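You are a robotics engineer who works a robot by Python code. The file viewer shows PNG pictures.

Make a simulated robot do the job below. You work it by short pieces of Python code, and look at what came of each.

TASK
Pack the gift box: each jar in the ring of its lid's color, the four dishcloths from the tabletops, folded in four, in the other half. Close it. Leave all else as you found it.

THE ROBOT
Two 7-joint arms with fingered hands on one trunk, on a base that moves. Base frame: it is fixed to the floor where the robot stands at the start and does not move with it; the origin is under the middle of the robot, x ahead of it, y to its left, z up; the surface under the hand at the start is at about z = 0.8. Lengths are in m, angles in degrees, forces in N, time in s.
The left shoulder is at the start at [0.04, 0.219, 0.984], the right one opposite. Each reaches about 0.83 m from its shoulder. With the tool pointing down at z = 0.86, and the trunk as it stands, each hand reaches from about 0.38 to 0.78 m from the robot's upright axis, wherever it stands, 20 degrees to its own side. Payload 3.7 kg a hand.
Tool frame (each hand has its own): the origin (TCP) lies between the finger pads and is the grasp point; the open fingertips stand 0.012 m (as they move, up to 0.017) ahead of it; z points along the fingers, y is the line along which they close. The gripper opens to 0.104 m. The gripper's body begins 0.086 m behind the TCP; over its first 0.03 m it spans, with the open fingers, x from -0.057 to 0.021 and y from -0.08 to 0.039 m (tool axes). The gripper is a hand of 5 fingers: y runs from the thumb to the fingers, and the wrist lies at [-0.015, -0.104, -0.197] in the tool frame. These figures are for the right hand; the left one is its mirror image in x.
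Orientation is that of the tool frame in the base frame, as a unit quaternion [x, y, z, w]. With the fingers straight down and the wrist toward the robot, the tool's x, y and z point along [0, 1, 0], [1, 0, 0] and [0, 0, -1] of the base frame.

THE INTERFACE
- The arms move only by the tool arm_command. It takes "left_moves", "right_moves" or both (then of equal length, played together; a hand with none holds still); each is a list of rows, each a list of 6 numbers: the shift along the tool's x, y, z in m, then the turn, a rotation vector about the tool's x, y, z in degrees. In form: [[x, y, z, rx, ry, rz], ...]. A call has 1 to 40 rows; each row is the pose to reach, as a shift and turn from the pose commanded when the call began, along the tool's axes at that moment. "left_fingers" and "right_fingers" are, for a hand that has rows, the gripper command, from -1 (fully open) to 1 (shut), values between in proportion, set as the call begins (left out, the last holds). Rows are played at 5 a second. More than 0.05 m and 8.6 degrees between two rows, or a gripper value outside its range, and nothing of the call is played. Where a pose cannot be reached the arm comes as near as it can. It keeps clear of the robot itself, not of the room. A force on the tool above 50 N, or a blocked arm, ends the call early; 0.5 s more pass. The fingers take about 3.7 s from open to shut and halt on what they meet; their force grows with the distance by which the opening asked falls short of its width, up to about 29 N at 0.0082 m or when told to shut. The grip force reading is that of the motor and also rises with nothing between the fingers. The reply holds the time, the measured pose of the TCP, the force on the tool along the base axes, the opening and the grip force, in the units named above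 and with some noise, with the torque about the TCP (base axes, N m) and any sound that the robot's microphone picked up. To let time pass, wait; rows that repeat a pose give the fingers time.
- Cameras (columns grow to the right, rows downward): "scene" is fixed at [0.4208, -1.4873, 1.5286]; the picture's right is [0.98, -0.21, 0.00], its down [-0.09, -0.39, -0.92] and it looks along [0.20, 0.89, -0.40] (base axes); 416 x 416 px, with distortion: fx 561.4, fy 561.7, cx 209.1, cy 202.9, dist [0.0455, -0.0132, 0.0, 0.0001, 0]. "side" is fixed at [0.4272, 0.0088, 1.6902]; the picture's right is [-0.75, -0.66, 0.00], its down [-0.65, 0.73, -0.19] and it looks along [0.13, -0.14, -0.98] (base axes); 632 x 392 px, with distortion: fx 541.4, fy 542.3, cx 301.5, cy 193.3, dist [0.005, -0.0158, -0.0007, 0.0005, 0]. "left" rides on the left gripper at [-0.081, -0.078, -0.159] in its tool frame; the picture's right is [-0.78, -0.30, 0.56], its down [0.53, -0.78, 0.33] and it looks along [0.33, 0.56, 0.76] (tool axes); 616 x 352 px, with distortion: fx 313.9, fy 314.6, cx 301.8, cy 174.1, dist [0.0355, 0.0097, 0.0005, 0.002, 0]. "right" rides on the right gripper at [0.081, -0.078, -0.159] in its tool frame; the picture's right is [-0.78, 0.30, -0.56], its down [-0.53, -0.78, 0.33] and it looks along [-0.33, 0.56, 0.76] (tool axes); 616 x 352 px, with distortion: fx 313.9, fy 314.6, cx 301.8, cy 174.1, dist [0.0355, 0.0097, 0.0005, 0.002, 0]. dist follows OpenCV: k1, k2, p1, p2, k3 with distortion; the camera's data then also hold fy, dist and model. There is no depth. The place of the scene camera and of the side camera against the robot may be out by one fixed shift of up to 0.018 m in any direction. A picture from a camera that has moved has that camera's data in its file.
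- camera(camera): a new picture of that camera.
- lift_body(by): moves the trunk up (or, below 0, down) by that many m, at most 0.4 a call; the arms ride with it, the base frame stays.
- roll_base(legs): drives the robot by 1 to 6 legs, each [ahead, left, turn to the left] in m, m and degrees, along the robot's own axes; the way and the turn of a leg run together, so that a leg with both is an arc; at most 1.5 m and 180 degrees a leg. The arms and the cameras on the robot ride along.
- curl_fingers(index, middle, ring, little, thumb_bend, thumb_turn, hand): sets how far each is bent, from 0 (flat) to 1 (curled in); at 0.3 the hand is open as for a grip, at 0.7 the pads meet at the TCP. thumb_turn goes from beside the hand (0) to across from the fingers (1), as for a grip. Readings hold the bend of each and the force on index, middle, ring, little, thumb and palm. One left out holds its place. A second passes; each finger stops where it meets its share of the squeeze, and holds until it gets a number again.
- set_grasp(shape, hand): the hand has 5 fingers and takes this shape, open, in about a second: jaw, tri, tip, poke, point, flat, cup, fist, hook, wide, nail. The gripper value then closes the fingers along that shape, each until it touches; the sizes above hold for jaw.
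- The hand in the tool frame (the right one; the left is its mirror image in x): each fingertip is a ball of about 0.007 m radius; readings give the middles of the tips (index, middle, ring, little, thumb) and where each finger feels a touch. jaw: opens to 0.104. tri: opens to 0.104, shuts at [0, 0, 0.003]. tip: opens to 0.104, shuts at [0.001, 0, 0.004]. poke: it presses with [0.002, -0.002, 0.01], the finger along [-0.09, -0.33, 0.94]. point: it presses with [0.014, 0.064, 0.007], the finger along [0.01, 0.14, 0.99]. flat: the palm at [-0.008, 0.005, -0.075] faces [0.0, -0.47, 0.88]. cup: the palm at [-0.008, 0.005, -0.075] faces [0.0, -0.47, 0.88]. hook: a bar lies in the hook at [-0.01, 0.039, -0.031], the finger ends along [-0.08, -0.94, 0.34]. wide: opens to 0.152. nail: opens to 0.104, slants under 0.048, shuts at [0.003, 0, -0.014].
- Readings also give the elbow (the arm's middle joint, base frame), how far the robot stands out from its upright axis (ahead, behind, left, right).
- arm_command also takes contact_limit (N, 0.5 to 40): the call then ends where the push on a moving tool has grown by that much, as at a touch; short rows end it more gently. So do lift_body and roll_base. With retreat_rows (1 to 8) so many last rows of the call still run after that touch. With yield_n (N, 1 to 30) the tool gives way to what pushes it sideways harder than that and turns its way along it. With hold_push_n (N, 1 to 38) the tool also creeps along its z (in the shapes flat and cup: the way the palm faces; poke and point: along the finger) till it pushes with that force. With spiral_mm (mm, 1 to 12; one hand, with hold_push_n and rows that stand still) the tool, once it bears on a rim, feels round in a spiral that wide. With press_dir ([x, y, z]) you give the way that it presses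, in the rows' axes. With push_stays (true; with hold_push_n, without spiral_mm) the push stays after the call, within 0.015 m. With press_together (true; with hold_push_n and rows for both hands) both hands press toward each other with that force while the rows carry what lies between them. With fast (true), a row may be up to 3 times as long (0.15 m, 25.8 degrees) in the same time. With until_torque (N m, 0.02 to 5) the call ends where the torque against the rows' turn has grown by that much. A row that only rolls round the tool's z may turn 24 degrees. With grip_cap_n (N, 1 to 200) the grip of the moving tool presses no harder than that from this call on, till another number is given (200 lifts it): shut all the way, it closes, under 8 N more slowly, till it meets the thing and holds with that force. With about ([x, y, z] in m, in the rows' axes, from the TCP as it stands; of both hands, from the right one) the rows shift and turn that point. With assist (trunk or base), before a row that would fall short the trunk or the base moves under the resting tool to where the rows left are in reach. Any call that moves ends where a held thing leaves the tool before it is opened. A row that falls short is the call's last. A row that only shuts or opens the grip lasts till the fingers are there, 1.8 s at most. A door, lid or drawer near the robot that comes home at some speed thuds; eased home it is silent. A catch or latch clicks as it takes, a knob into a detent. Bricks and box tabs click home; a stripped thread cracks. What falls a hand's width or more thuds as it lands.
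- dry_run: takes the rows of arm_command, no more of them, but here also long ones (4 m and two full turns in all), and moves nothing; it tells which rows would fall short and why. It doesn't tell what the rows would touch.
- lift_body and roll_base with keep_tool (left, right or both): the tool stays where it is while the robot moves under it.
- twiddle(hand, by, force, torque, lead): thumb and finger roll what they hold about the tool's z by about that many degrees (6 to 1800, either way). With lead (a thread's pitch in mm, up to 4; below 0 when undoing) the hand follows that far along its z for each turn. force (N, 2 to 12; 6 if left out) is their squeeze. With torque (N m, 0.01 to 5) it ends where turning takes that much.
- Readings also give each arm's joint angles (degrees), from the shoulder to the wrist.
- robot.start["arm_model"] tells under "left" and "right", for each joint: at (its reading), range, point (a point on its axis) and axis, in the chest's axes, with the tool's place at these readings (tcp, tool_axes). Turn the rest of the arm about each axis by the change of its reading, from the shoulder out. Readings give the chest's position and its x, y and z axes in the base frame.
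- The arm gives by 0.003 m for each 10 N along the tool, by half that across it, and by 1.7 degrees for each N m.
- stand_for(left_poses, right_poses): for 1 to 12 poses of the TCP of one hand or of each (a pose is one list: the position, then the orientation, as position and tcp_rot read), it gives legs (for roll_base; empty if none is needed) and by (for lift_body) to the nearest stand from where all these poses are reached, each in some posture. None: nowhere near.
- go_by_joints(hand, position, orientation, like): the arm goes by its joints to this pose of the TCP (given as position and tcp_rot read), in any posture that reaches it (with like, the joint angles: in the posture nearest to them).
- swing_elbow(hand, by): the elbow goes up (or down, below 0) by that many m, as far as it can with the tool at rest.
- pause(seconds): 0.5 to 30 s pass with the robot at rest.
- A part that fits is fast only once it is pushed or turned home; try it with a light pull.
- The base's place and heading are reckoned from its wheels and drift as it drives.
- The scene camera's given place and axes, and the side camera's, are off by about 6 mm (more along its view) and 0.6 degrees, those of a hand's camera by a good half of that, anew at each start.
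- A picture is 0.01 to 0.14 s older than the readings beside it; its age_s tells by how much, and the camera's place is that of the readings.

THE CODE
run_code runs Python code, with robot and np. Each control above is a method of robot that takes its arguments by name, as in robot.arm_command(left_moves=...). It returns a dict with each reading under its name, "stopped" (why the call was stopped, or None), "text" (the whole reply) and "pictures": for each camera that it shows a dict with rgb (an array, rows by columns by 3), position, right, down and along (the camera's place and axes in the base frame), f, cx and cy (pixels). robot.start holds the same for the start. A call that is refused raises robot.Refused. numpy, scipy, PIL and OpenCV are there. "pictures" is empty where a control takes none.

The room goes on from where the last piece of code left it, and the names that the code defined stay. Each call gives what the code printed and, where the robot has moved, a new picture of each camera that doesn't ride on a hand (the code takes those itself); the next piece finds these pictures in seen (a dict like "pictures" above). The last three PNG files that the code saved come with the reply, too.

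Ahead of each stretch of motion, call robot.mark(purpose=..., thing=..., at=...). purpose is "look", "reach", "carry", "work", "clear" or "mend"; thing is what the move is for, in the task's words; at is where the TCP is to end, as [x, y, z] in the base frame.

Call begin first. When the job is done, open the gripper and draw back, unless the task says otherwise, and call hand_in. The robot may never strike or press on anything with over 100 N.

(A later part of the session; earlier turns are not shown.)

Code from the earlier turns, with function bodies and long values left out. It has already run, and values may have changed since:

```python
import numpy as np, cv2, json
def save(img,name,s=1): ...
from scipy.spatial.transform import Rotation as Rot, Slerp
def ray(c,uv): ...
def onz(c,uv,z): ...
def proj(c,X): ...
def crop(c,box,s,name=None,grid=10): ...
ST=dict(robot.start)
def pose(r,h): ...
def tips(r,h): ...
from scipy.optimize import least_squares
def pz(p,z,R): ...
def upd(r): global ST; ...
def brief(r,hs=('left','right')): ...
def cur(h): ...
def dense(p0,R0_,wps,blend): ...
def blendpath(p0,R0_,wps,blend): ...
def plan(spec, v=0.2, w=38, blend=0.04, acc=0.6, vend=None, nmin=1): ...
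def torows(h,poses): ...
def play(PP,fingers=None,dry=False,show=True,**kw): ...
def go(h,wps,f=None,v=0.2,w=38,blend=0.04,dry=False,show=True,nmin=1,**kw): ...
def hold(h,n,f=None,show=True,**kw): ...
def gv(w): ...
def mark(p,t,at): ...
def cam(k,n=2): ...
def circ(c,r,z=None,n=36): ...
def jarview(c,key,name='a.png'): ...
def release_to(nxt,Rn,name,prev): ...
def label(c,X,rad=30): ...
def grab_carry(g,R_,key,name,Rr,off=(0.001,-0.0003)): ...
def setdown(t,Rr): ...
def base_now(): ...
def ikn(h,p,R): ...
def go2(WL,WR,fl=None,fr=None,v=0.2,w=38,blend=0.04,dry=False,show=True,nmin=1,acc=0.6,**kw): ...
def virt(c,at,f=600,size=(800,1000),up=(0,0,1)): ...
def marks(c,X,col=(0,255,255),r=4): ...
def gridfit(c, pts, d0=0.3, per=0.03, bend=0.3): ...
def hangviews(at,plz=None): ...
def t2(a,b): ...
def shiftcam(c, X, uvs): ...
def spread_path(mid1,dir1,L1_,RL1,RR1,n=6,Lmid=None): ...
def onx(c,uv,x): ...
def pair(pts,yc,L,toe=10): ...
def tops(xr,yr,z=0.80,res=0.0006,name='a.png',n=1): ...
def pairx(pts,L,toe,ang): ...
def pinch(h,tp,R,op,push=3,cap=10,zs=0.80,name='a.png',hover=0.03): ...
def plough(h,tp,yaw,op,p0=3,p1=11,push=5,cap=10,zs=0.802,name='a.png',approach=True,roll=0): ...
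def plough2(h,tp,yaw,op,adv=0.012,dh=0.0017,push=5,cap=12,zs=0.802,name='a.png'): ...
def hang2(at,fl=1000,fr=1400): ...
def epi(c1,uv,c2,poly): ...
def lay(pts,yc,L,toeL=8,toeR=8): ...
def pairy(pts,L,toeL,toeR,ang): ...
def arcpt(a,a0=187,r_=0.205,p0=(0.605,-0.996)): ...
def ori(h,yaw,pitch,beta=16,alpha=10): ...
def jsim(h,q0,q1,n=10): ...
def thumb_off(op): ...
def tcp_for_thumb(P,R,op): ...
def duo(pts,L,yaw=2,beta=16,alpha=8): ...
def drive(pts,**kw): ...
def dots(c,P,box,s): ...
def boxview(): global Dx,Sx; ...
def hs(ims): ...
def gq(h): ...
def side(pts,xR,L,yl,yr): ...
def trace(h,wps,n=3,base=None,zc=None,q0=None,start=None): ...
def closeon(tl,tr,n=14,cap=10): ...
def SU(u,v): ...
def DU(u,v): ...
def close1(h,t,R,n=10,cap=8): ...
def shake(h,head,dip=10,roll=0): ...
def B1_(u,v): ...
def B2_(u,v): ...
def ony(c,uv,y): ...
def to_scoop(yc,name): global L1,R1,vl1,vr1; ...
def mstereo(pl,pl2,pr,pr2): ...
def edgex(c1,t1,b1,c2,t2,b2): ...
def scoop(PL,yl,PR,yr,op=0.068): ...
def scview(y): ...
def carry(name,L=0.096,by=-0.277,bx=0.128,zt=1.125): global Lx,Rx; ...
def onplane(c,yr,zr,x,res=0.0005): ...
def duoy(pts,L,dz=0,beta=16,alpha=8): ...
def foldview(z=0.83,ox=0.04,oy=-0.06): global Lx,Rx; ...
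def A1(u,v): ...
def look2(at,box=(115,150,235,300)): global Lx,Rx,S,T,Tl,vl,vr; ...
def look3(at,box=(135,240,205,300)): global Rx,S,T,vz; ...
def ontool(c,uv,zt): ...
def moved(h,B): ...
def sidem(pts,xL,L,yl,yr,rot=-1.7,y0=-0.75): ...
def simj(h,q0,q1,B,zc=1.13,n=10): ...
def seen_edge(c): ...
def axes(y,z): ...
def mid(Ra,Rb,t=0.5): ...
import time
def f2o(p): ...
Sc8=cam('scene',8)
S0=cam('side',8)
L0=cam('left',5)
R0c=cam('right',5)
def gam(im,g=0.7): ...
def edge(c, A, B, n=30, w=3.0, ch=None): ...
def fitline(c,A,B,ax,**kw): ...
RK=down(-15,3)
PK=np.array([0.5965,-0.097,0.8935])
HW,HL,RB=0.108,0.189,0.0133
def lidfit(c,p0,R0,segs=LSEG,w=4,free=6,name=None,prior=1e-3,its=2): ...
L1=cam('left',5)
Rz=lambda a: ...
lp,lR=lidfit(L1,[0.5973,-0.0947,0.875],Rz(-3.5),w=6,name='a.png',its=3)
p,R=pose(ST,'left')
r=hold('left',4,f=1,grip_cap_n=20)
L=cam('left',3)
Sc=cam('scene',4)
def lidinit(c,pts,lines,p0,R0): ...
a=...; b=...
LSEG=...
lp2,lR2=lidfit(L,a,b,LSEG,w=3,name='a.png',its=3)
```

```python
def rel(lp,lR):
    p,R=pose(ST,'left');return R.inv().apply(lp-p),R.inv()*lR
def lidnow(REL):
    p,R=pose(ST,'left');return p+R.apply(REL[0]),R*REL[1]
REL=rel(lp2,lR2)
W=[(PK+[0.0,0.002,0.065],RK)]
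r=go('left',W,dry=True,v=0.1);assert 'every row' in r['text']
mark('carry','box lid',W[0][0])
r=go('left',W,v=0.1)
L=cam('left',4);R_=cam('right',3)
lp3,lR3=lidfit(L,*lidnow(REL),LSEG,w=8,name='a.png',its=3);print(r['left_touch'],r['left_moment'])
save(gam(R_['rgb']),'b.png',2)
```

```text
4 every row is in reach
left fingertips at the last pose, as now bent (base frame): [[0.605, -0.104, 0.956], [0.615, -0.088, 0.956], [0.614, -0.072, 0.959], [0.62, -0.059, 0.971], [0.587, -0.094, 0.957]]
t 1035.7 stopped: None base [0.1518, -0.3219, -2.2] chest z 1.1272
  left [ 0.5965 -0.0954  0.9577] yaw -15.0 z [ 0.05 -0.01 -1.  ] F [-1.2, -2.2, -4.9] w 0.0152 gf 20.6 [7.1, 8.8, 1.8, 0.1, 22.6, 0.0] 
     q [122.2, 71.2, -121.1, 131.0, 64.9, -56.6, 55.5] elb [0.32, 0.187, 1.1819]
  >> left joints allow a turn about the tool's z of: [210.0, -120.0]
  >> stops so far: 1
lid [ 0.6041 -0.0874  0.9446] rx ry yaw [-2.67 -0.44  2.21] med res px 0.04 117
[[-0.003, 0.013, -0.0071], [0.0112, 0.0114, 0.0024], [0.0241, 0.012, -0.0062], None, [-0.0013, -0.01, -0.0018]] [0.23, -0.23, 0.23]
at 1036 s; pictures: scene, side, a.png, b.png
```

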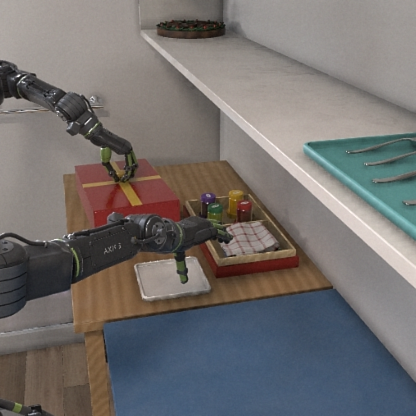

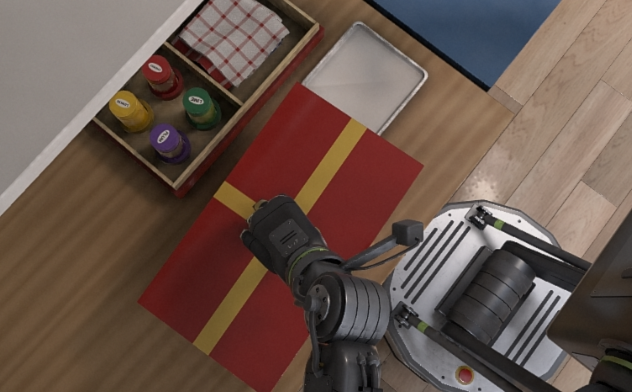

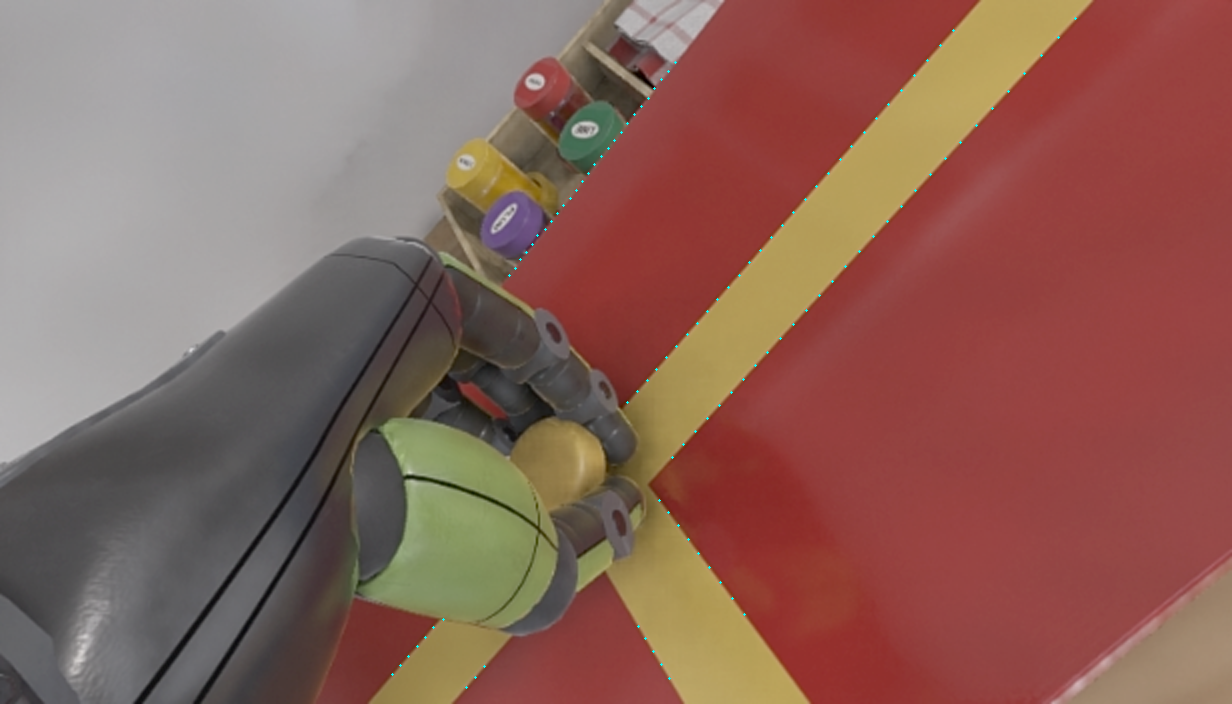

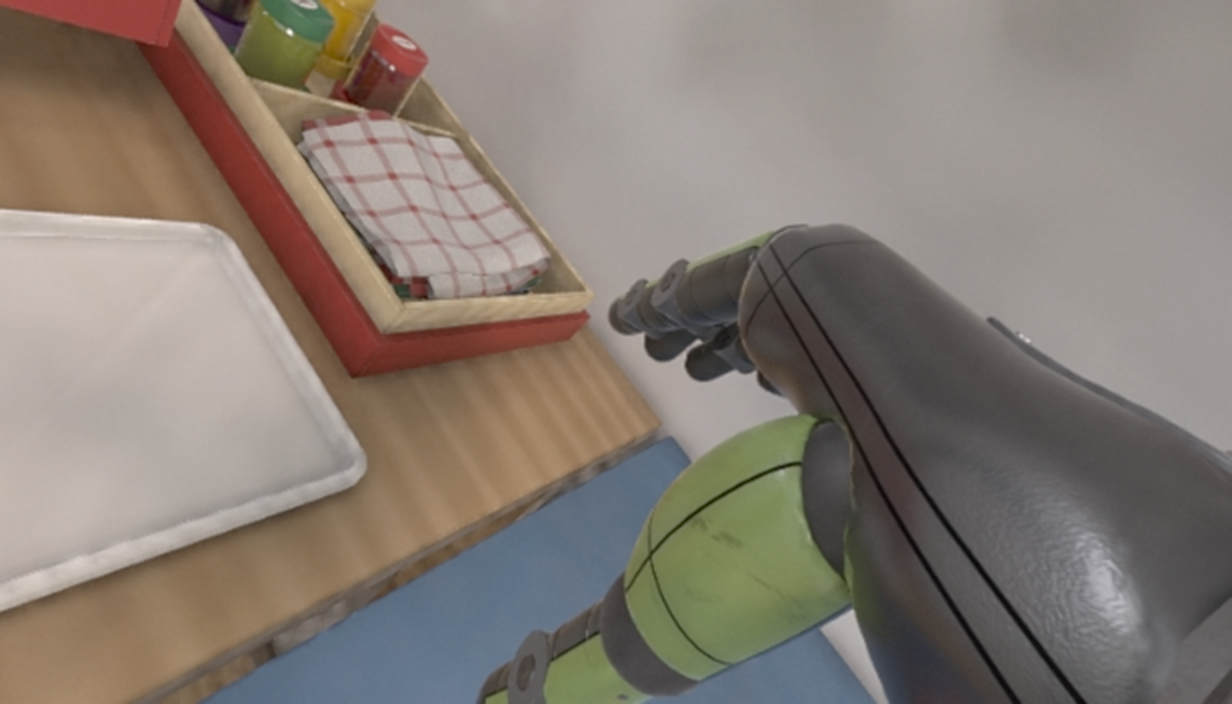

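```python
REL=rel(lp3,lR3)
def lidR(yaw,tilt=0,rx=0): return Rot.from_euler('xyz',[rx,-0.4-tilt,yaw],degrees=True)
def handfor(p,R,REL_=None):
    RL=REL if REL_ is None else REL_
    Rh=R*RL[1].inv();return np.array(p,float)-Rh.apply(RL[0]),Rh
BX=np.array([0.8858,-0.2342])
LW=[((0.66,-0.165,0.966),lidR(-1,5)),((0.76,-0.230,0.966),lidR(-2.5,6)),((0.883,-0.234,0.965),lidR(-2.5,5)),((*BX,0.937),lidR(-2.5,0))]
W=[handfor(*a) for a in LW]
trace('left',W,2)
PP=plan({'left':W},0.14,25,0.02,0.35)
for p,R in PP['left']:
    lp_,lR_=p+R.apply(REL[0]),R*REL[1]
    print(lp_.round(3),'far skirt',(lp_+lR_.apply([HW,0.1,-0.075]))[[0,2]].round(3),'near',(lp_+lR_.apply([-HW,0.1,-0.075]))[[0,2]].round(3),'wrist',(p+R.apply([0.015,-0.104,-0.197])).round(3))
r=play(PP,dry=True)
```

```text
left [ 0.651 -0.173  0.978] [ 118.   51. -117.  122.   60.  -56.   66.] 0 [0.4  0.13 1.22]
left [ 0.75  -0.238  0.978] [ 112.   33. -114.   97.   66.  -49.   59.] 0 [0.47 0.05 1.22]
left [ 0.874 -0.242  0.977] [ 101.   18. -106.   55.   84.  -45.   26.] 0 [ 0.51 -0.04  1.18]
left [ 0.878 -0.242  0.95 ] [  96.   14. -104.   45.   90.  -49.   17.] 0 [ 0.52 -0.06  1.16]
[ 0.611 -0.096  0.948] far skirt [0.717 0.871] near [0.501 0.867] wrist [ 0.495 -0.061  1.151]
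[ 0.624 -0.115  0.953] far skirt [0.734 0.879] near [0.518 0.871] wrist [ 0.505 -0.08   1.154]
[ 0.639 -0.136  0.958] far skirt [0.752 0.889] near [0.536 0.875] wrist [ 0.516 -0.102  1.157]
[ 0.655 -0.157  0.964] far skirt [0.77  0.898] near [0.555 0.879] wrist [ 0.527 -0.124  1.16 ]
[ 0.675 -0.175  0.966] far skirt [0.792 0.902] near [0.577 0.881] wrist [ 0.545 -0.141  1.161]
[ 0.697 -0.189  0.966] far skirt [0.814 0.902] near [0.6   0.881] wrist [ 0.566 -0.155  1.161]
[ 0.719 -0.203  0.966] far skirt [0.837 0.903] near [0.623 0.88 ] wrist [ 0.588 -0.168  1.16 ]
[ 0.741 -0.218  0.966] far skirt [0.86  0.903] near [0.646 0.88 ] wrist [ 0.61  -0.182  1.16 ]
[ 0.765 -0.229  0.966] far skirt [0.885 0.903] near [0.67  0.879] wrist [ 0.633 -0.192  1.159]
[ 0.791 -0.231  0.966] far skirt [0.911 0.903] near [0.696 0.88 ] wrist [ 0.66  -0.194  1.159]
[ 0.817 -0.232  0.966] far skirt [0.936 0.902] near [0.722 0.88 ] wrist [ 0.687 -0.195  1.16 ]
[ 0.843 -0.233  0.965] far skirt [0.962 0.901] near [0.748 0.88 ] wrist [ 0.714 -0.196  1.16 ]
[ 0.868 -0.234  0.965] far skirt [0.987 0.901] near [0.772 0.88 ] wrist [ 0.739 -0.197  1.16 ]
[ 0.883 -0.234  0.956] far skirt [1.    0.889] near [0.785 0.874] wrist [ 0.759 -0.198  1.155]
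[ 0.885 -0.234  0.944] far skirt [0.999 0.872] near [0.784 0.866] wrist [ 0.77  -0.198  1.147]
[ 0.886 -0.234  0.937] far skirt [0.999 0.863] near [0.783 0.861] wrist [ 0.775 -0.199  1.143]
16 every row is in reach
left fingertips at the last pose, as now bent (base frame): [[0.884, -0.251, 0.948], [0.897, -0.237, 0.948], [0.896, -0.22, 0.951], [0.902, -0.207, 0.964], [0.869, -0.24, 0.948]]
at 1036 s; pictures: scene, side
```

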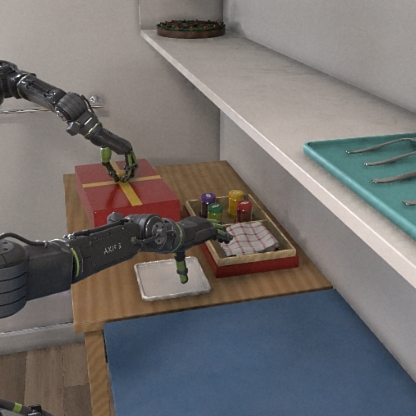

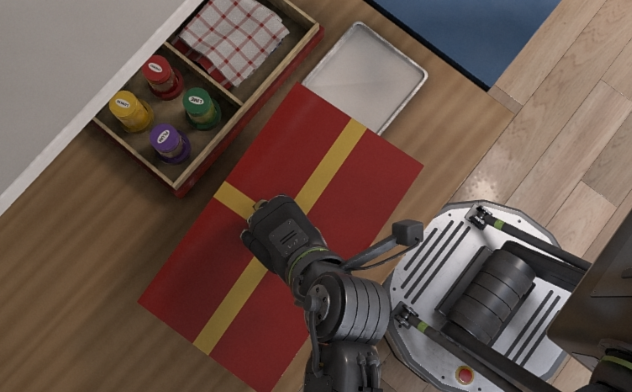

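```python
mark('carry','box lid',W[-1][0])
r=play(PP)
L=cam('left',4);R_=cam('right',4);S=cam('side',5);Sc=cam('scene',5)
lp4,lR4=lidfit(L,*lidnow(REL),LSEG,w=8,name='a.png',its=3);print(r['left_touch'],r['left_moment'])
save(gam(R_['rgb']),'b.png',2);save(gam(S['rgb']),'c.png',2)
```

```text
t 1040.0 stopped: None base [0.1518, -0.3219, -2.2] chest z 1.1276
  left [ 0.8781 -0.2425  0.95  ] yaw -19.9 z [ 0.05  0.03 -1.  ] F [-1.2, -2.2, -4.7] w 0.0149 gf 20.0 [5.9, 10.4, 4.4, 0.0, 26.9, 0.0] 
     q [98.0, 14.4, -106.5, 46.8, 91.8, -47.3, 18.0] elb [0.5151, -0.0552, 1.166]
  >> left joints allow a turn about the tool's z of: [30.0, -60.0]
  >> stops so far: 1
lid [ 0.8854 -0.2339  0.9384] rx ry yaw [ 1.63 -0.13 -0.55] med res px 0.05 117
[[-0.0037, 0.0123, -0.007], [0.0102, 0.012, 0.0024], [0.0252, 0.0112, -0.0073], None, [0.0, -0.0103, -0.0016]] [0.22, -0.2, 0.19]
at 1040 s; pictures: scene, side, a.png, b.png, c.png
```

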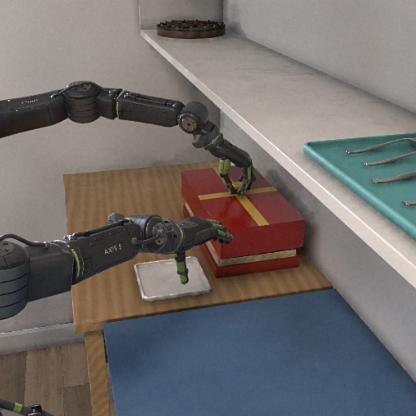

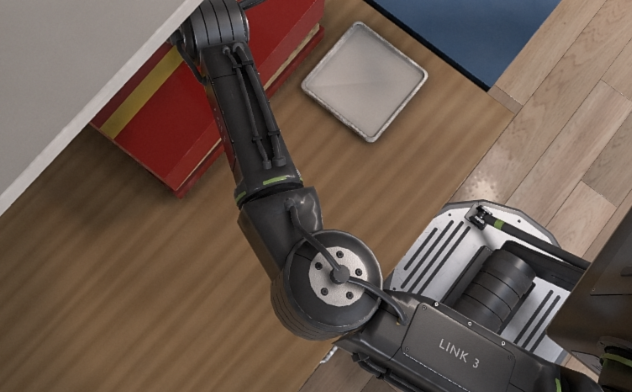

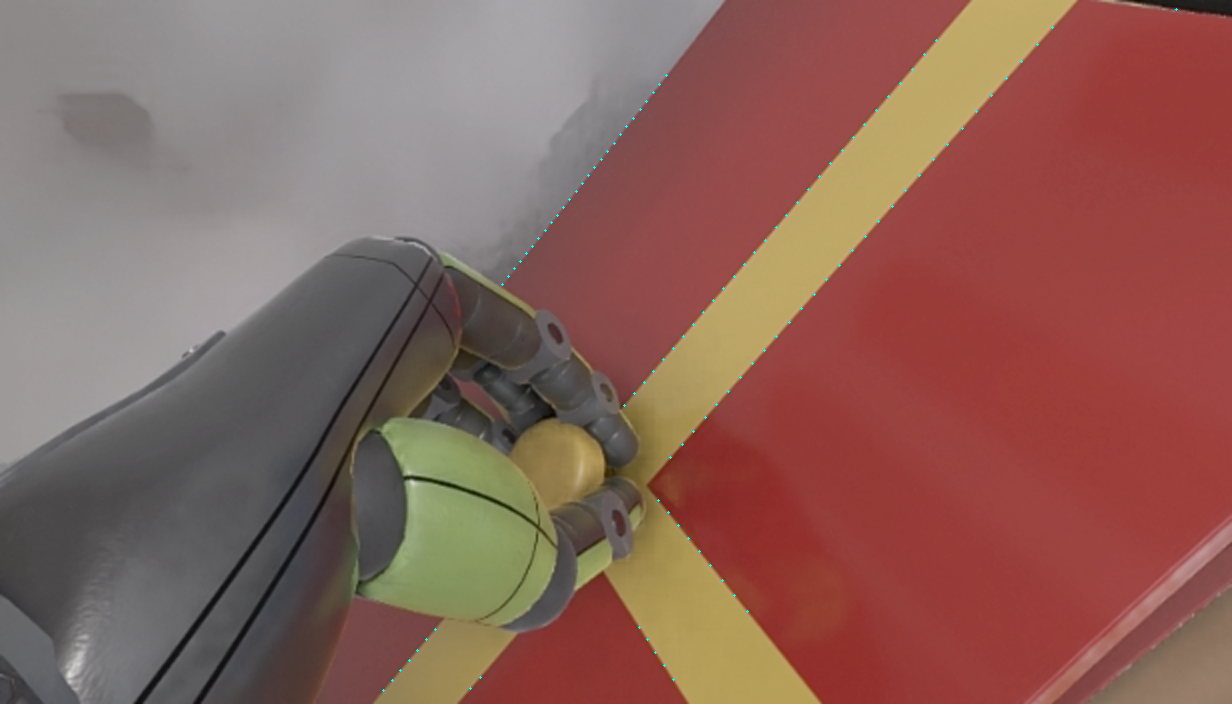

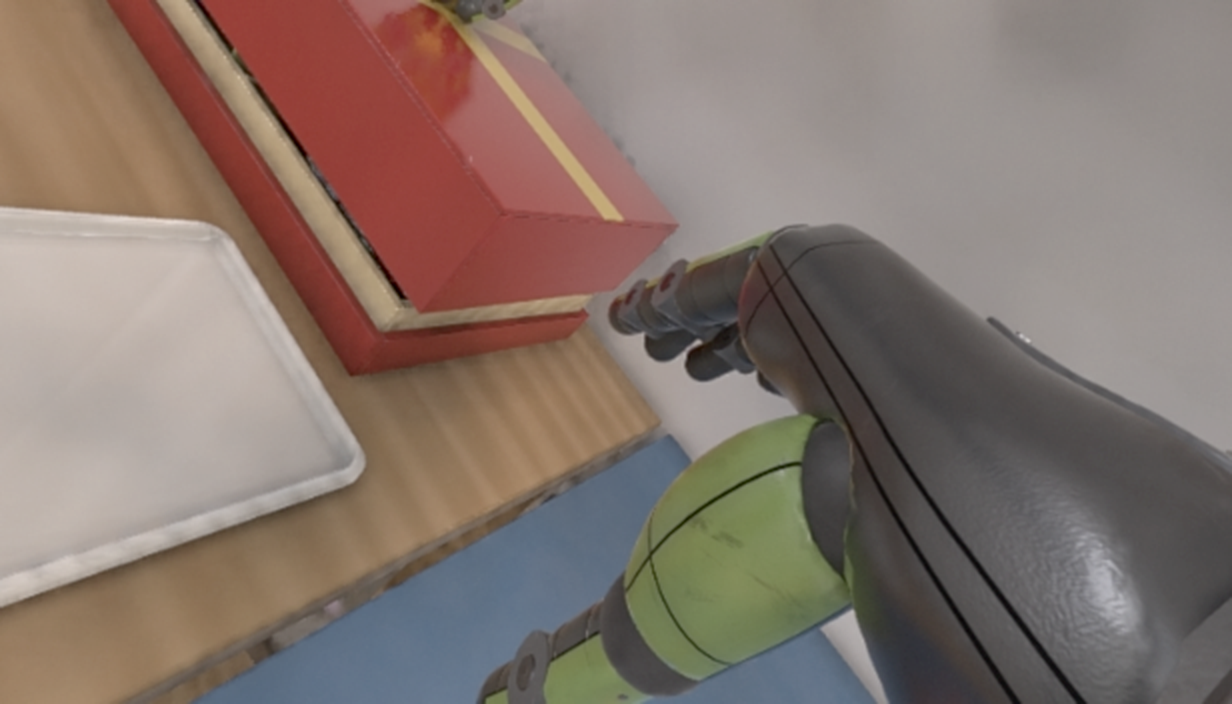

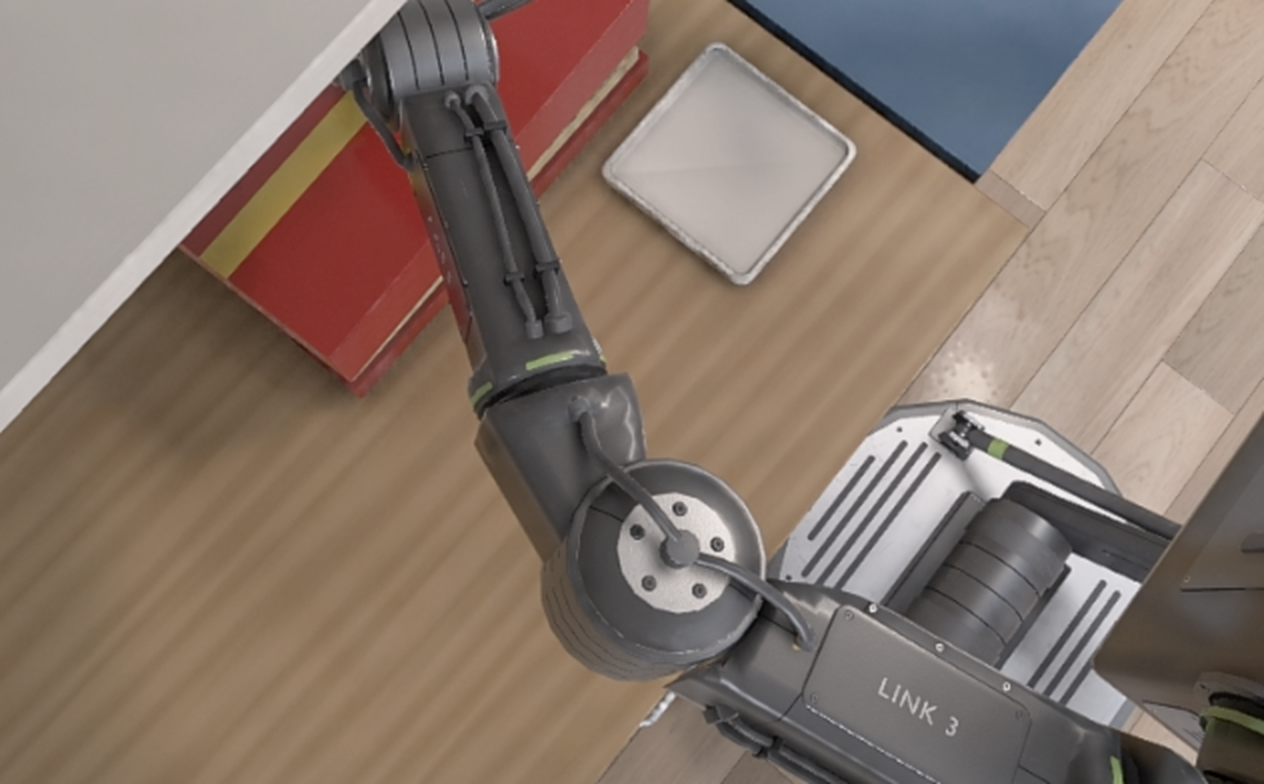

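```python
def multifit(views,p0,R0,w=3,its=3,names=None,prior=(1,1,1,1,1,1),quiet=False):
    # views: [(cam, segs, (pb,Rb))]; pose is relative to frame (pb,Rb)
    p0=np.array(p0,float)
    for it in range(its):
        obs=[]
        for vi,(c,segs,(pb,Rb)) in enumerate(views):
            for A,B in segs:
                U=edge(c,pb+Rb.apply(p0+R0.apply(A)),pb+Rb.apply(p0+R0.apply(B)),n=int(np.clip(np.linalg.norm(np.subtract(A,B))/0.005,5,25)),w=w if it==0 else 1.5)
                if len(U): obs.append((vi,np.array(A),np.array(B),U,np.array([ray(c,u)[1] for u in U])))
        def f(x,parts=False):
            p=p0+x[:3];R=Rot.from_rotvec(x[3:])*R0;e=[]
            for vi,A,B,U,D in obs:
                c,_,(pb,Rb)=views[vi]
                n=np.cross(pb+Rb.apply(p+R.apply(A))-c['position'],pb+Rb.apply(p+R.apply(B))-c['position']);n/=np.linalg.norm(n);e.append(D@n*c['f'])
            return e if parts else np.r_[np.concatenate(e),x*np.array(prior)]
        s=least_squares(f,np.zeros(6),loss='cauchy',f_scale=0.4,x_scale=0.001);parts=f(s.x,True)
        p0=p0+s.x[:3];R0=Rot.from_rotvec(s.x[3:])*R0
    print('pose',p0,R0.as_euler('xyz',degrees=True).round(2),'seg res',[round(float(np.median(e)),2) for e in parts])
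    if names:
        for vi,(c,segs,_) in enumerate(views):
            if not names[vi]: continue
            nm,(x0,y0,x1,y1),k=names[vi];im=cv2.resize(gam(c['rgb'][y0:y1,x0:x1]),None,fx=k,fy=k,interpolation=cv2.INTER_CUBIC)
            for v,A,B,U,D in obs:
                if v==vi:
                    for u in U: cv2.circle(im,(int(round((u[0]-x0+.5)*k-.5)),int(round((u[1]-y0+.5)*k-.5))),1,(0,255,255),-1)
            save(im,nm)
    return p0,R0
I0=(np.zeros(3),Rot.identity())
lw,ll=0.1015,0.1818
# box in the right camera (picture without the lid)
a,b=lidinit(R0c,[((-HW,-HL,-0.03),(176,189)),((-HW,-HL,0),(190.5,172)),((HW,-HL,-0.03),(283.5,170)),((HW,-HL,0),(294.3,158.5))],[((-HW,0,-0.03),(-HW,1,-0.03),(55,0))],np.array([0.878,-0.237,0.828]),Rz(-2.7))
BSEG=[((-HW,-0.18,-0.03),(-HW,0.03,-0.03)),((-0.1,-HL,-0.03),(0.1,-HL,-0.03)),((-lw,-0.175,0),(-lw,0.03,0)),((-0.095,-ll,0),(0.09,-ll,0)),((HW,-HL,-0.025),(HW,-HL,-0.003))]
BR0=multifit([(R0c,BSEG,I0)],a,b,w=2,prior=(30,30,30,30,30,30))
BR=multifit([(R_,BSEG,I0)],*BR0,w=2,prior=(30,30,30,30,30,30),names=[('a.png',(40,0,350,200),4)])
# lid
a,b=lidinit(R_,[((-HW,-HL,0),(250.5,106)),((HW,-HL,0),(339,112.5)),((-HW,-HL,-0.075),(209.5,156.5)),((-RB,-HL,0),(302,110)),((RB,-HL,0),(312,110.3))],[((-HW,0,0),(-HW,1,0),(173,0)),((-HW,0,-0.075),(-HW,1,-0.075),(100,0))],BR[0]+[0,0,0.108],Rz(-0.5))
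RSEG=[((-HW,-0.18,-0.075),(-HW,0.0,-0.075)),((-0.1,-HL,-0.075),(0.08,-HL,-0.075)),((HW,-HL,-0.005),(HW,-HL,-0.05)),((HW,-0.18,0),(HW,-0.05,0)),((-RB,-0.18,0),(-RB,-0.04,0)),((RB,-0.18,0),(RB,-0.04,0)),((-0.08,-HL,0),(0.1,-HL,0))]
r0=(BR[1].inv().apply(a-BR[0]),BR[1].inv()*b)
LR=multifit([(R_,RSEG,BR)],*r0,w=2,names=[('b.png',(40,0,350,200),4)])
BS=(np.array([0.8082,-0.1560,0.83]),Rz(2.0))
SSEG=[((-0.1,HL,0),(0.03,HL,0)),((-HW,0.18,-0.075),(-HW,0.08,-0.075)),((-HW,-0.04,-0.075),(-HW,-0.18,-0.075)),((-RB,0.18,0),(-RB,0.05,0)),((RB,0.18,0),(RB,0.05,0)),((-HW,0.18,0),(-HW,0.08,0)),((-HW,-HL,-0.07),(-HW,-HL,-0.03)),((-HW,-0.04,0),(-HW,-0.15,0))]
LJ=multifit([(R_,RSEG,BR),(S,SSEG,BS)],*LR,w=2.5,names=[None,('c.png',(70,0,350,210),4)])
print('left-cam estimate rel',Rz(2.5).apply(lp4-[*BX,0.83]),(Rz(2.5)*lR4).as_euler('xyz',degrees=True))
```

```text
[ 0.2  0.2 -0.2 -0.1 -0.4 -0.   0.3  0.  -0.  -0.  -0.   0.   0.1  0.1  0. ]
pose [ 0.8854 -0.238   0.824 ] [-0.09 -0.07 -2.98] seg res [-0.03, -0.15, 0.01, 0.09, 0.13]
pose [ 0.885  -0.2367  0.8244] [-0.08 -0.14 -2.92] seg res [-0.03, -0.21, 0.02, 0.12, 0.17]
[ 0.9 -0.3  0.8  0.  -0.3  0.6 -0.9 -0.4 -0.7  0.1  0.2 -0.4 -0.  -0.   0.   0.1 -0.  -0. ]
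pose [-0.0067 -0.0073  0.114 ] [1.65 0.55 2.3 ] seg res [0.08, 0.06, 0.01, -0.05, -0.03, 0.03, -0.24]
pose [ 0.0013 -0.004   0.1108] [1.39 0.28 1.93] seg res [-1.44, 0.74, -0.03, 0.1, 0.05, 0.16, -0.07, -1.12, 1.23, 0.29, -0.0, 0.12, -0.51, -1.17, -0.41]
left-cam estimate rel [-0.0004  0.0003  0.1084] [ 1.6308 -0.1341  1.9525]
at 1040 s; pictures: a.png, b.png, c.png
```

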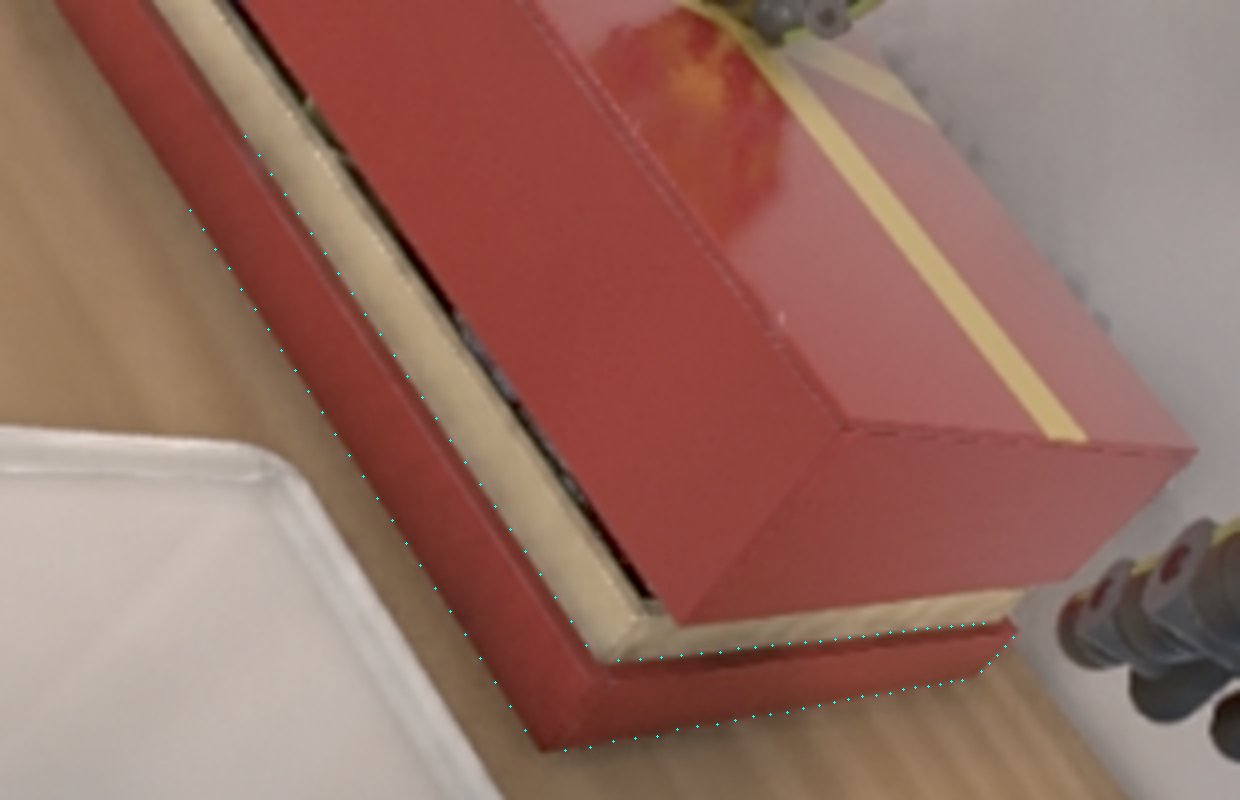

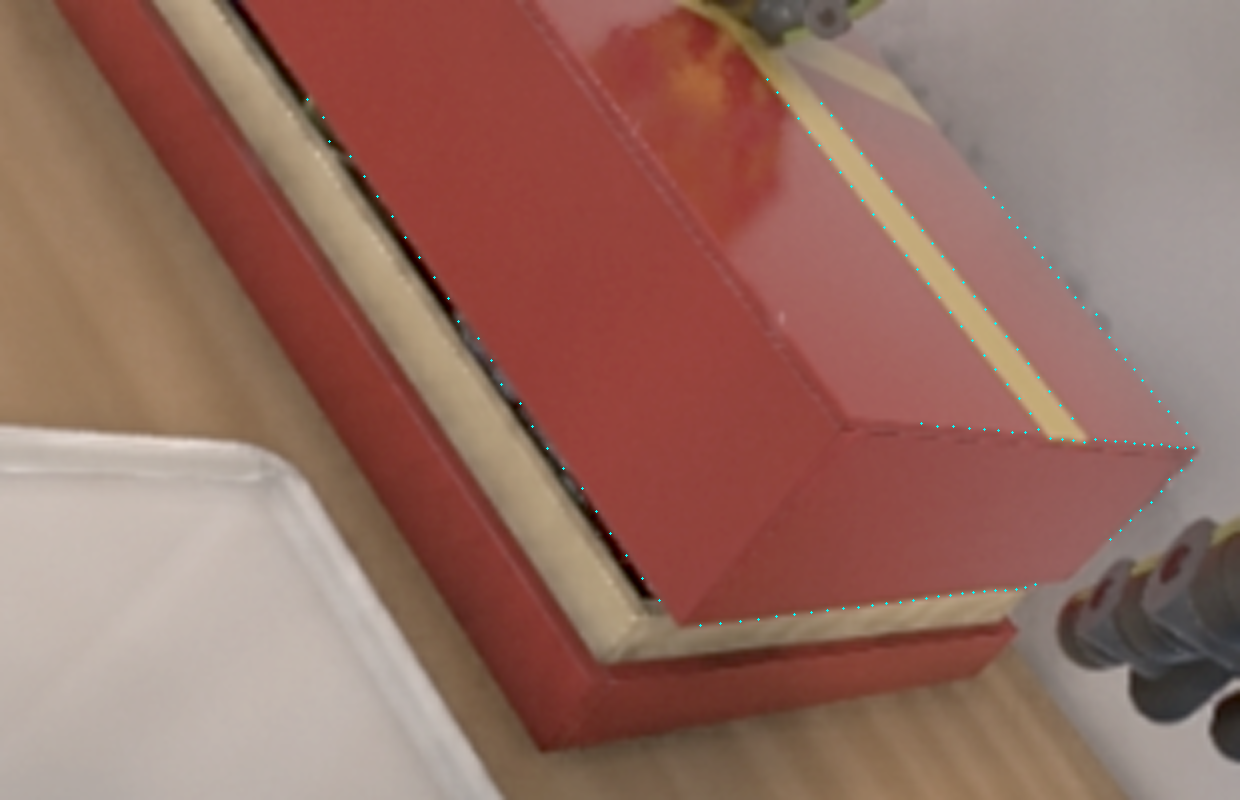

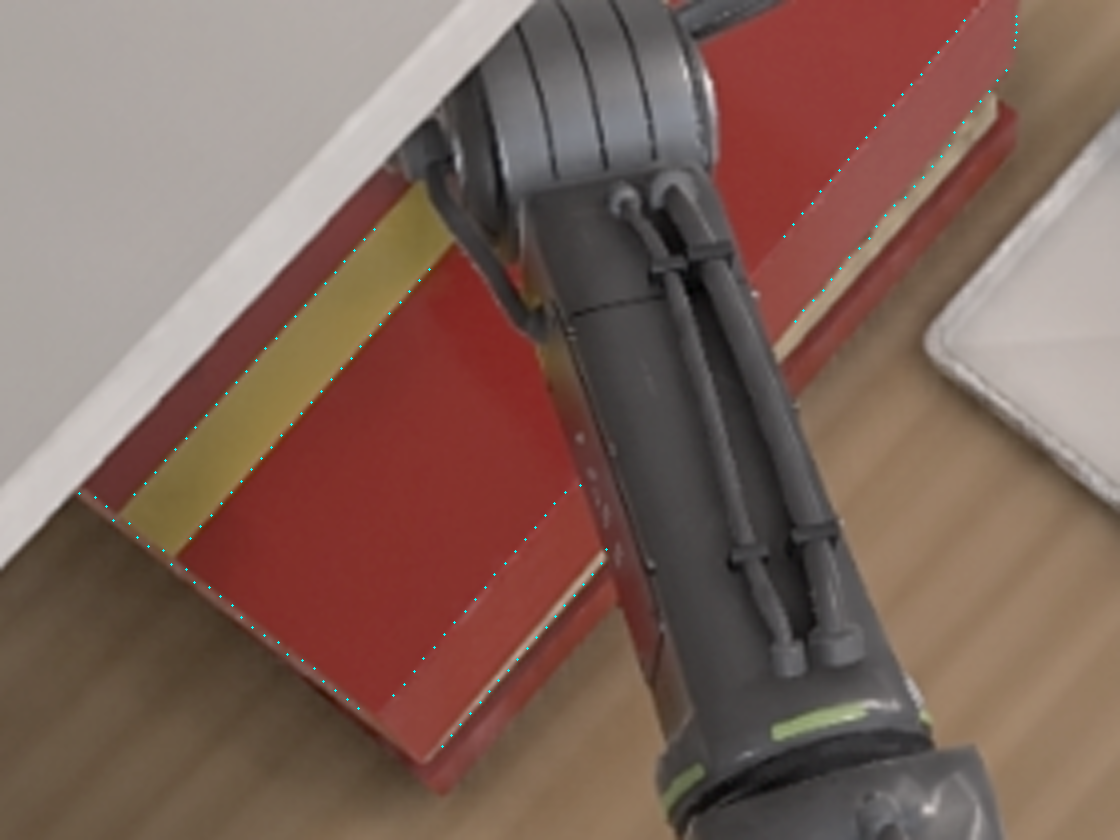

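```python
L5=cam('left',3);lp5,lR5=lidfit(L5,lp4,lR4,LSEG,w=4,its=2)
def clean(c): return c
D0=dict(W=0.108,L=0.189,H=0.075,Wb=0.108,Lb=0.189,hb=0.03,lw=0.1015,ll=0.1818,RB=0.0133)
def ev(s,d): return np.array(eval(s,{},d),float)
# box frame: origin on the table under the centre. lid frame: origin at bottom centre
def toB(s): return s
VB={'right':['(-Wb,-0.18,0),(-Wb,0.06,0)','(-0.1,-Lb,0),(0.1,-Lb,0)','(-lw,-0.175,hb),(-lw,0.06,hb)','(-0.095,-ll,hb),(0.09,-ll,hb)','(Wb,-Lb,0.004),(Wb,-Lb,0.026)'],
 'side':['(-Wb,-0.18,0),(-Wb,0.18,0)','(-lw,-0.175,hb),(-lw,0.175,hb)','(-0.1,Lb,hb),(0.05,Lb,hb)','(-Wb,-Lb,0.003),(-Wb,-Lb,0.027)'],
 'scene':['(-0.1,-Lb,0),(0.1,-Lb,0)','(-0.095,-ll,hb),(0.095,-ll,hb)','(-Wb,-0.18,0),(-Wb,-0.08,0)','(Wb,-Lb,0.004),(Wb,-Lb,0.026)']}
cams={'S0':(S0,'side'),'S':(S,'side'),'R0':(R0c,'R0'),'R':(R_,'R'),'C0':(Sc8,'scene'),'C':(Sc,'scene')}
frames={'side':(np.array([0.8082,-0.1560,0.80]),Rz(2.0)),'scene':(np.array([0.8082,-0.1560,0.80]),Rz(2.0)),'R0':(BR0[0]-[0,0,0.03],BR0[1]),'R':(BR[0]-[0,0,0.03],BR[1])}
poses={'box':I0,'lid0':(Rz(-2).apply([-0.2986,0.1164,0]),Rz(-1.0)),'lid':(np.array([0.001,-0.001,0.0655]),Rot.from_euler('xyz',[1.5,0.2,2.0],degrees=True))}
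LR_=['(-W,-0.18,0),(-W,0.03,0)','(-0.1,-L,0),(0.08,-L,0)','(W,-L,0.07),(W,-L,0.025)','(W,-0.18,H),(W,-0.05,H)','(-RB,-0.18,H),(-RB,-0.04,H)','(RB,-0.18,H),(RB,-0.04,H)','(-0.1,-L,H),(0.1,-L,H)','(0.04,-RB,H),(0.1,-RB,H)']
LS_=['(-0.1,L,H),(0.03,L,H)','(-W,0.18,0),(-W,0.08,0)','(-W,-0.04,0),(-W,-0.18,0)','(-RB,0.18,H),(-RB,0.05,H)','(RB,0.18,H),(RB,0.05,H)','(-W,-L,0.005),(-W,-L,0.045)']
LC_=['(-0.1,-L,0),(0.1,-L,0)','(W,-L,0.07),(W,-L,0.005)','(W,-0.18,H),(W,0.0,H)','(-RB,-0.18,H),(-RB,-0.04,H)','(RB,-0.18,H),(RB,-0.04,H)','(-0.1,-RB,H),(-0.035,-RB,H)','(-0.1,RB,H),(-0.035,RB,H)','(-W,0.05,H),(-W,0.18,H)','(-0.1,L,H),(-0.02,L,H)']
items=[('S0','box',VB['side']),('R0','box',VB['right']),('R','box',VB['right']),('C0','box',VB['scene']),
 ('S0','lid0',['(W,-0.18,H),(W,0.18,H)','(-W,0.05,H),(-W,0.18,H)','(-W,-0.18,H),(-W,-0.05,H)','(-0.1,L,H),(0.1,L,H)','(-0.1,-L,H),(-0.02,-L,H)','(RB,0.07,H),(RB,0.18,H)','(-RB,0.07,H),(-RB,0.18,H)','(RB,-0.07,H),(RB,-0.18,H)','(-RB,-0.07,H),(-RB,-0.18,H)','(0.08,RB,H),(0.104,RB,H)','(0.08,-RB,H),(0.104,-RB,H)']),
 ('R0','lid0',['(W,-L,0.005),(W,-L,0.07)','(0.065,-L,0),(0.104,-L,0)','(W,-0.185,H),(W,-0.11,H)']),
 ('C0','lid0',['(-0.1,L,H),(0.1,L,H)','(W,0.18,H),(W,-0.05,H)','(-W,0.18,H),(-W,-0.05,H)','(-0.1,RB,H),(-0.03,RB,H)','(-0.1,-RB,H),(-0.03,-RB,H)','(0.1,RB,H),(0.03,RB,H)','(0.1,-RB,H),(0.03,-RB,H)','(-RB,0.18,H),(-RB,0.08,H)','(RB,0.18,H),(RB,0.08,H)']),
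 ('R','lid',LR_),('S','lid',LS_),('C','lid',LC_)]
def bundle(items,frames,poses,D,freeF,freeP,freeD,ws=(3,2,1.5),show=None):
    frames=dict(frames);poses=dict(poses);D=dict(D);F0=dict(frames)
    for w in ws:
        obs=[]
        for cn,pn,segs in items:
            c,fn=cams[cn]
            for sg in segs:
                co=compile(sg,'','eval');AB=ev(co,D);X=frames[fn][0]+frames[fn][1].apply(poses[pn][0]+poses[pn][1].apply(AB))
                npx=np.linalg.norm(np.diff(proj(c,X),axis=0));U=edge(c,X[0],X[1],n=int(np.clip(npx/3,4,15)),w=w)
                if len(U): obs.append((cn,pn,sg,co,U,np.array([ray(c,u)[1] for u in U])))
        def un(x):
            i=0;F=dict(frames);P=dict(poses);d=dict(D)
            for k in freeF: F[k]=(F[k][0]+x[i:i+3],Rot.from_rotvec(x[i+3:i+6])*F[k][1]);i+=6
            for k in freeP:
                if k=='lid0': P[k]=(P[k][0]+[x[i],x[i+1],0],Rot.from_rotvec([0,0,x[i+2]])*P[k][1]);i+=3
                else: P[k]=(P[k][0]+x[i:i+3],Rot.from_rotvec(x[i+3:i+6])*P[k][1]);i+=6
            for k in freeD: d[k]+=x[i];i+=1
            return F,P,d
        def f(x,parts=False):
            F,P,d=un(x);e=[];Fm={k:(v[0],v[1].as_matrix()) for k,v in F.items()};Pm={k:(v[0],v[1].as_matrix()) for k,v in P.items()}
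            for cn,pn,sg,co,U,Dr in obs:
                c,fn=cams[cn];X=Fm[fn][0]+(Pm[pn][0]+ev(co,d)@Pm[pn][1].T)@Fm[fn][1].T-c['position']
                n=np.cross(X[0],X[1]);e.append(Dr@n/np.linalg.norm(n)*c['f'])
            if parts: return e
            pr=[np.r_[(F[k][0]-F0[k][0])/0.01,(F[k][1]*F0[k][1].inv()).as_rotvec()/0.015]*0.3 for k in freeF]
            pr.append(np.array([(d[k]-D0[k])/0.004*0.3 for k in freeD]))
            return np.r_[np.concatenate(e),np.concatenate(pr)]
        nx=6*len(freeF)+sum(3 if k=='lid0' else 6 for k in freeP)+len(freeD)
        s=least_squares(f,np.zeros(nx),loss='soft_l1',f_scale=0.3,x_scale=0.001,max_nfev=25);parts=f(s.x,True);frames,poses,D=un(s.x)
    for k in freeP: print(k,poses[k][0],poses[k][1].as_euler('xyz',degrees=True).round(2))
    print({k:round(v,4) for k,v in D.items()})
    for k in freeF: print(k,frames[k][0],frames[k][1].as_euler('xyz',degrees=True).round(2))
    for o,e in zip(obs,parts):
        if abs(np.median(e))>0.35 or e.std()>0.5: print('  ',o[0],o[1],o[2],round(float(np.median(e)),2),round(float(e.std()),2))
    if show:
        for cn,nm,(x0,y0,x1,y1),k in show:
            im=cv2.resize(gam(cams[cn][0]['rgb'][y0:y1,x0:x1]),None,fx=k,fy=k,interpolation=cv2.INTER_CUBIC)
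            for o in obs:
                if o[0]==cn:
                    for u in o[4]: cv2.circle(im,(int(round((u[0]-x0+.5)*k-.5)),int(round((u[1]-y0+.5)*k-.5))),1,(0,255,255),-1)
            save(im,nm)
    return frames,poses,D
t0=time.time()
FR,PO,DD=bundle(items,frames,poses,D0,['side','scene','R0','R'],['lid0','lid'],list(D0),show=[('C','a.png',(165,140,320,290),7),('C0','b.png',(70,160,320,290),5)])
print(time.time()-t0)
```

```text
lid [ 0.8853 -0.2339  0.9384] rx ry yaw [ 1.63 -0.12 -0.55] med res px 0.05 118
lid0 [-0.2953  0.13    0.    ] [ 0.    0.   -0.95]
lid [0.0029 0.0046 0.0583] [1.88 0.59 1.95]
{'W': np.float64(0.1084), 'L': np.float64(0.1895), 'H': np.float64(0.0793), 'Wb': np.float64(0.107), 'Lb': np.float64(0.1858), 'hb': np.float64(0.0301), 'lw': np.float64(0.1009), 'll': np.float64(0.1799), 'RB': np.float64(0.0133)}
side [ 0.8091 -0.1597  0.7954] [-0.33 -0.09  1.93]
scene [ 0.8091 -0.154   0.7938] [-0.13 -0.01  1.87]
R0 [ 0.8812 -0.2429  0.7975] [-0.2  -0.19 -3.12]
R [ 0.8797 -0.2427  0.7994] [-0.27 -0.52 -3.13]
   R box (Wb,-Lb,0.004),(Wb,-Lb,0.026) -0.43 0.12
   S0 lid0 (-W,0.05,H),(-W,0.18,H) 0.05 0.5
   S0 lid0 (0.08,-RB,H),(0.104,-RB,H) 0.55 0.03
   R0 lid0 (0.065,-L,0),(0.104,-L,0) -0.81 0.12
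   R0 lid0 (W,-0.185,H),(W,-0.11,H) -0.7 0.04
   R lid (-W,-0.18,0),(-W,0.03,0) -0.54 0.13
   R lid (-0.1,-L,0),(0.08,-L,0) -0.59 0.18
   R lid (0.04,-RB,H),(0.1,-RB,H) 0.39 0.5
   S lid (-W,0.18,0),(-W,0.08,0) 0.54 0.38
   S lid (-W,-0.04,0),(-W,-0.18,0) -0.43 0.5
   S lid (-W,-L,0.005),(-W,-L,0.045) 0.52 0.18
   C lid (-W,0.05,H),(-W,0.18,H) -0.54 0.52
3.0348641872406006
at 1040 s; pictures: a.png, b.png
```

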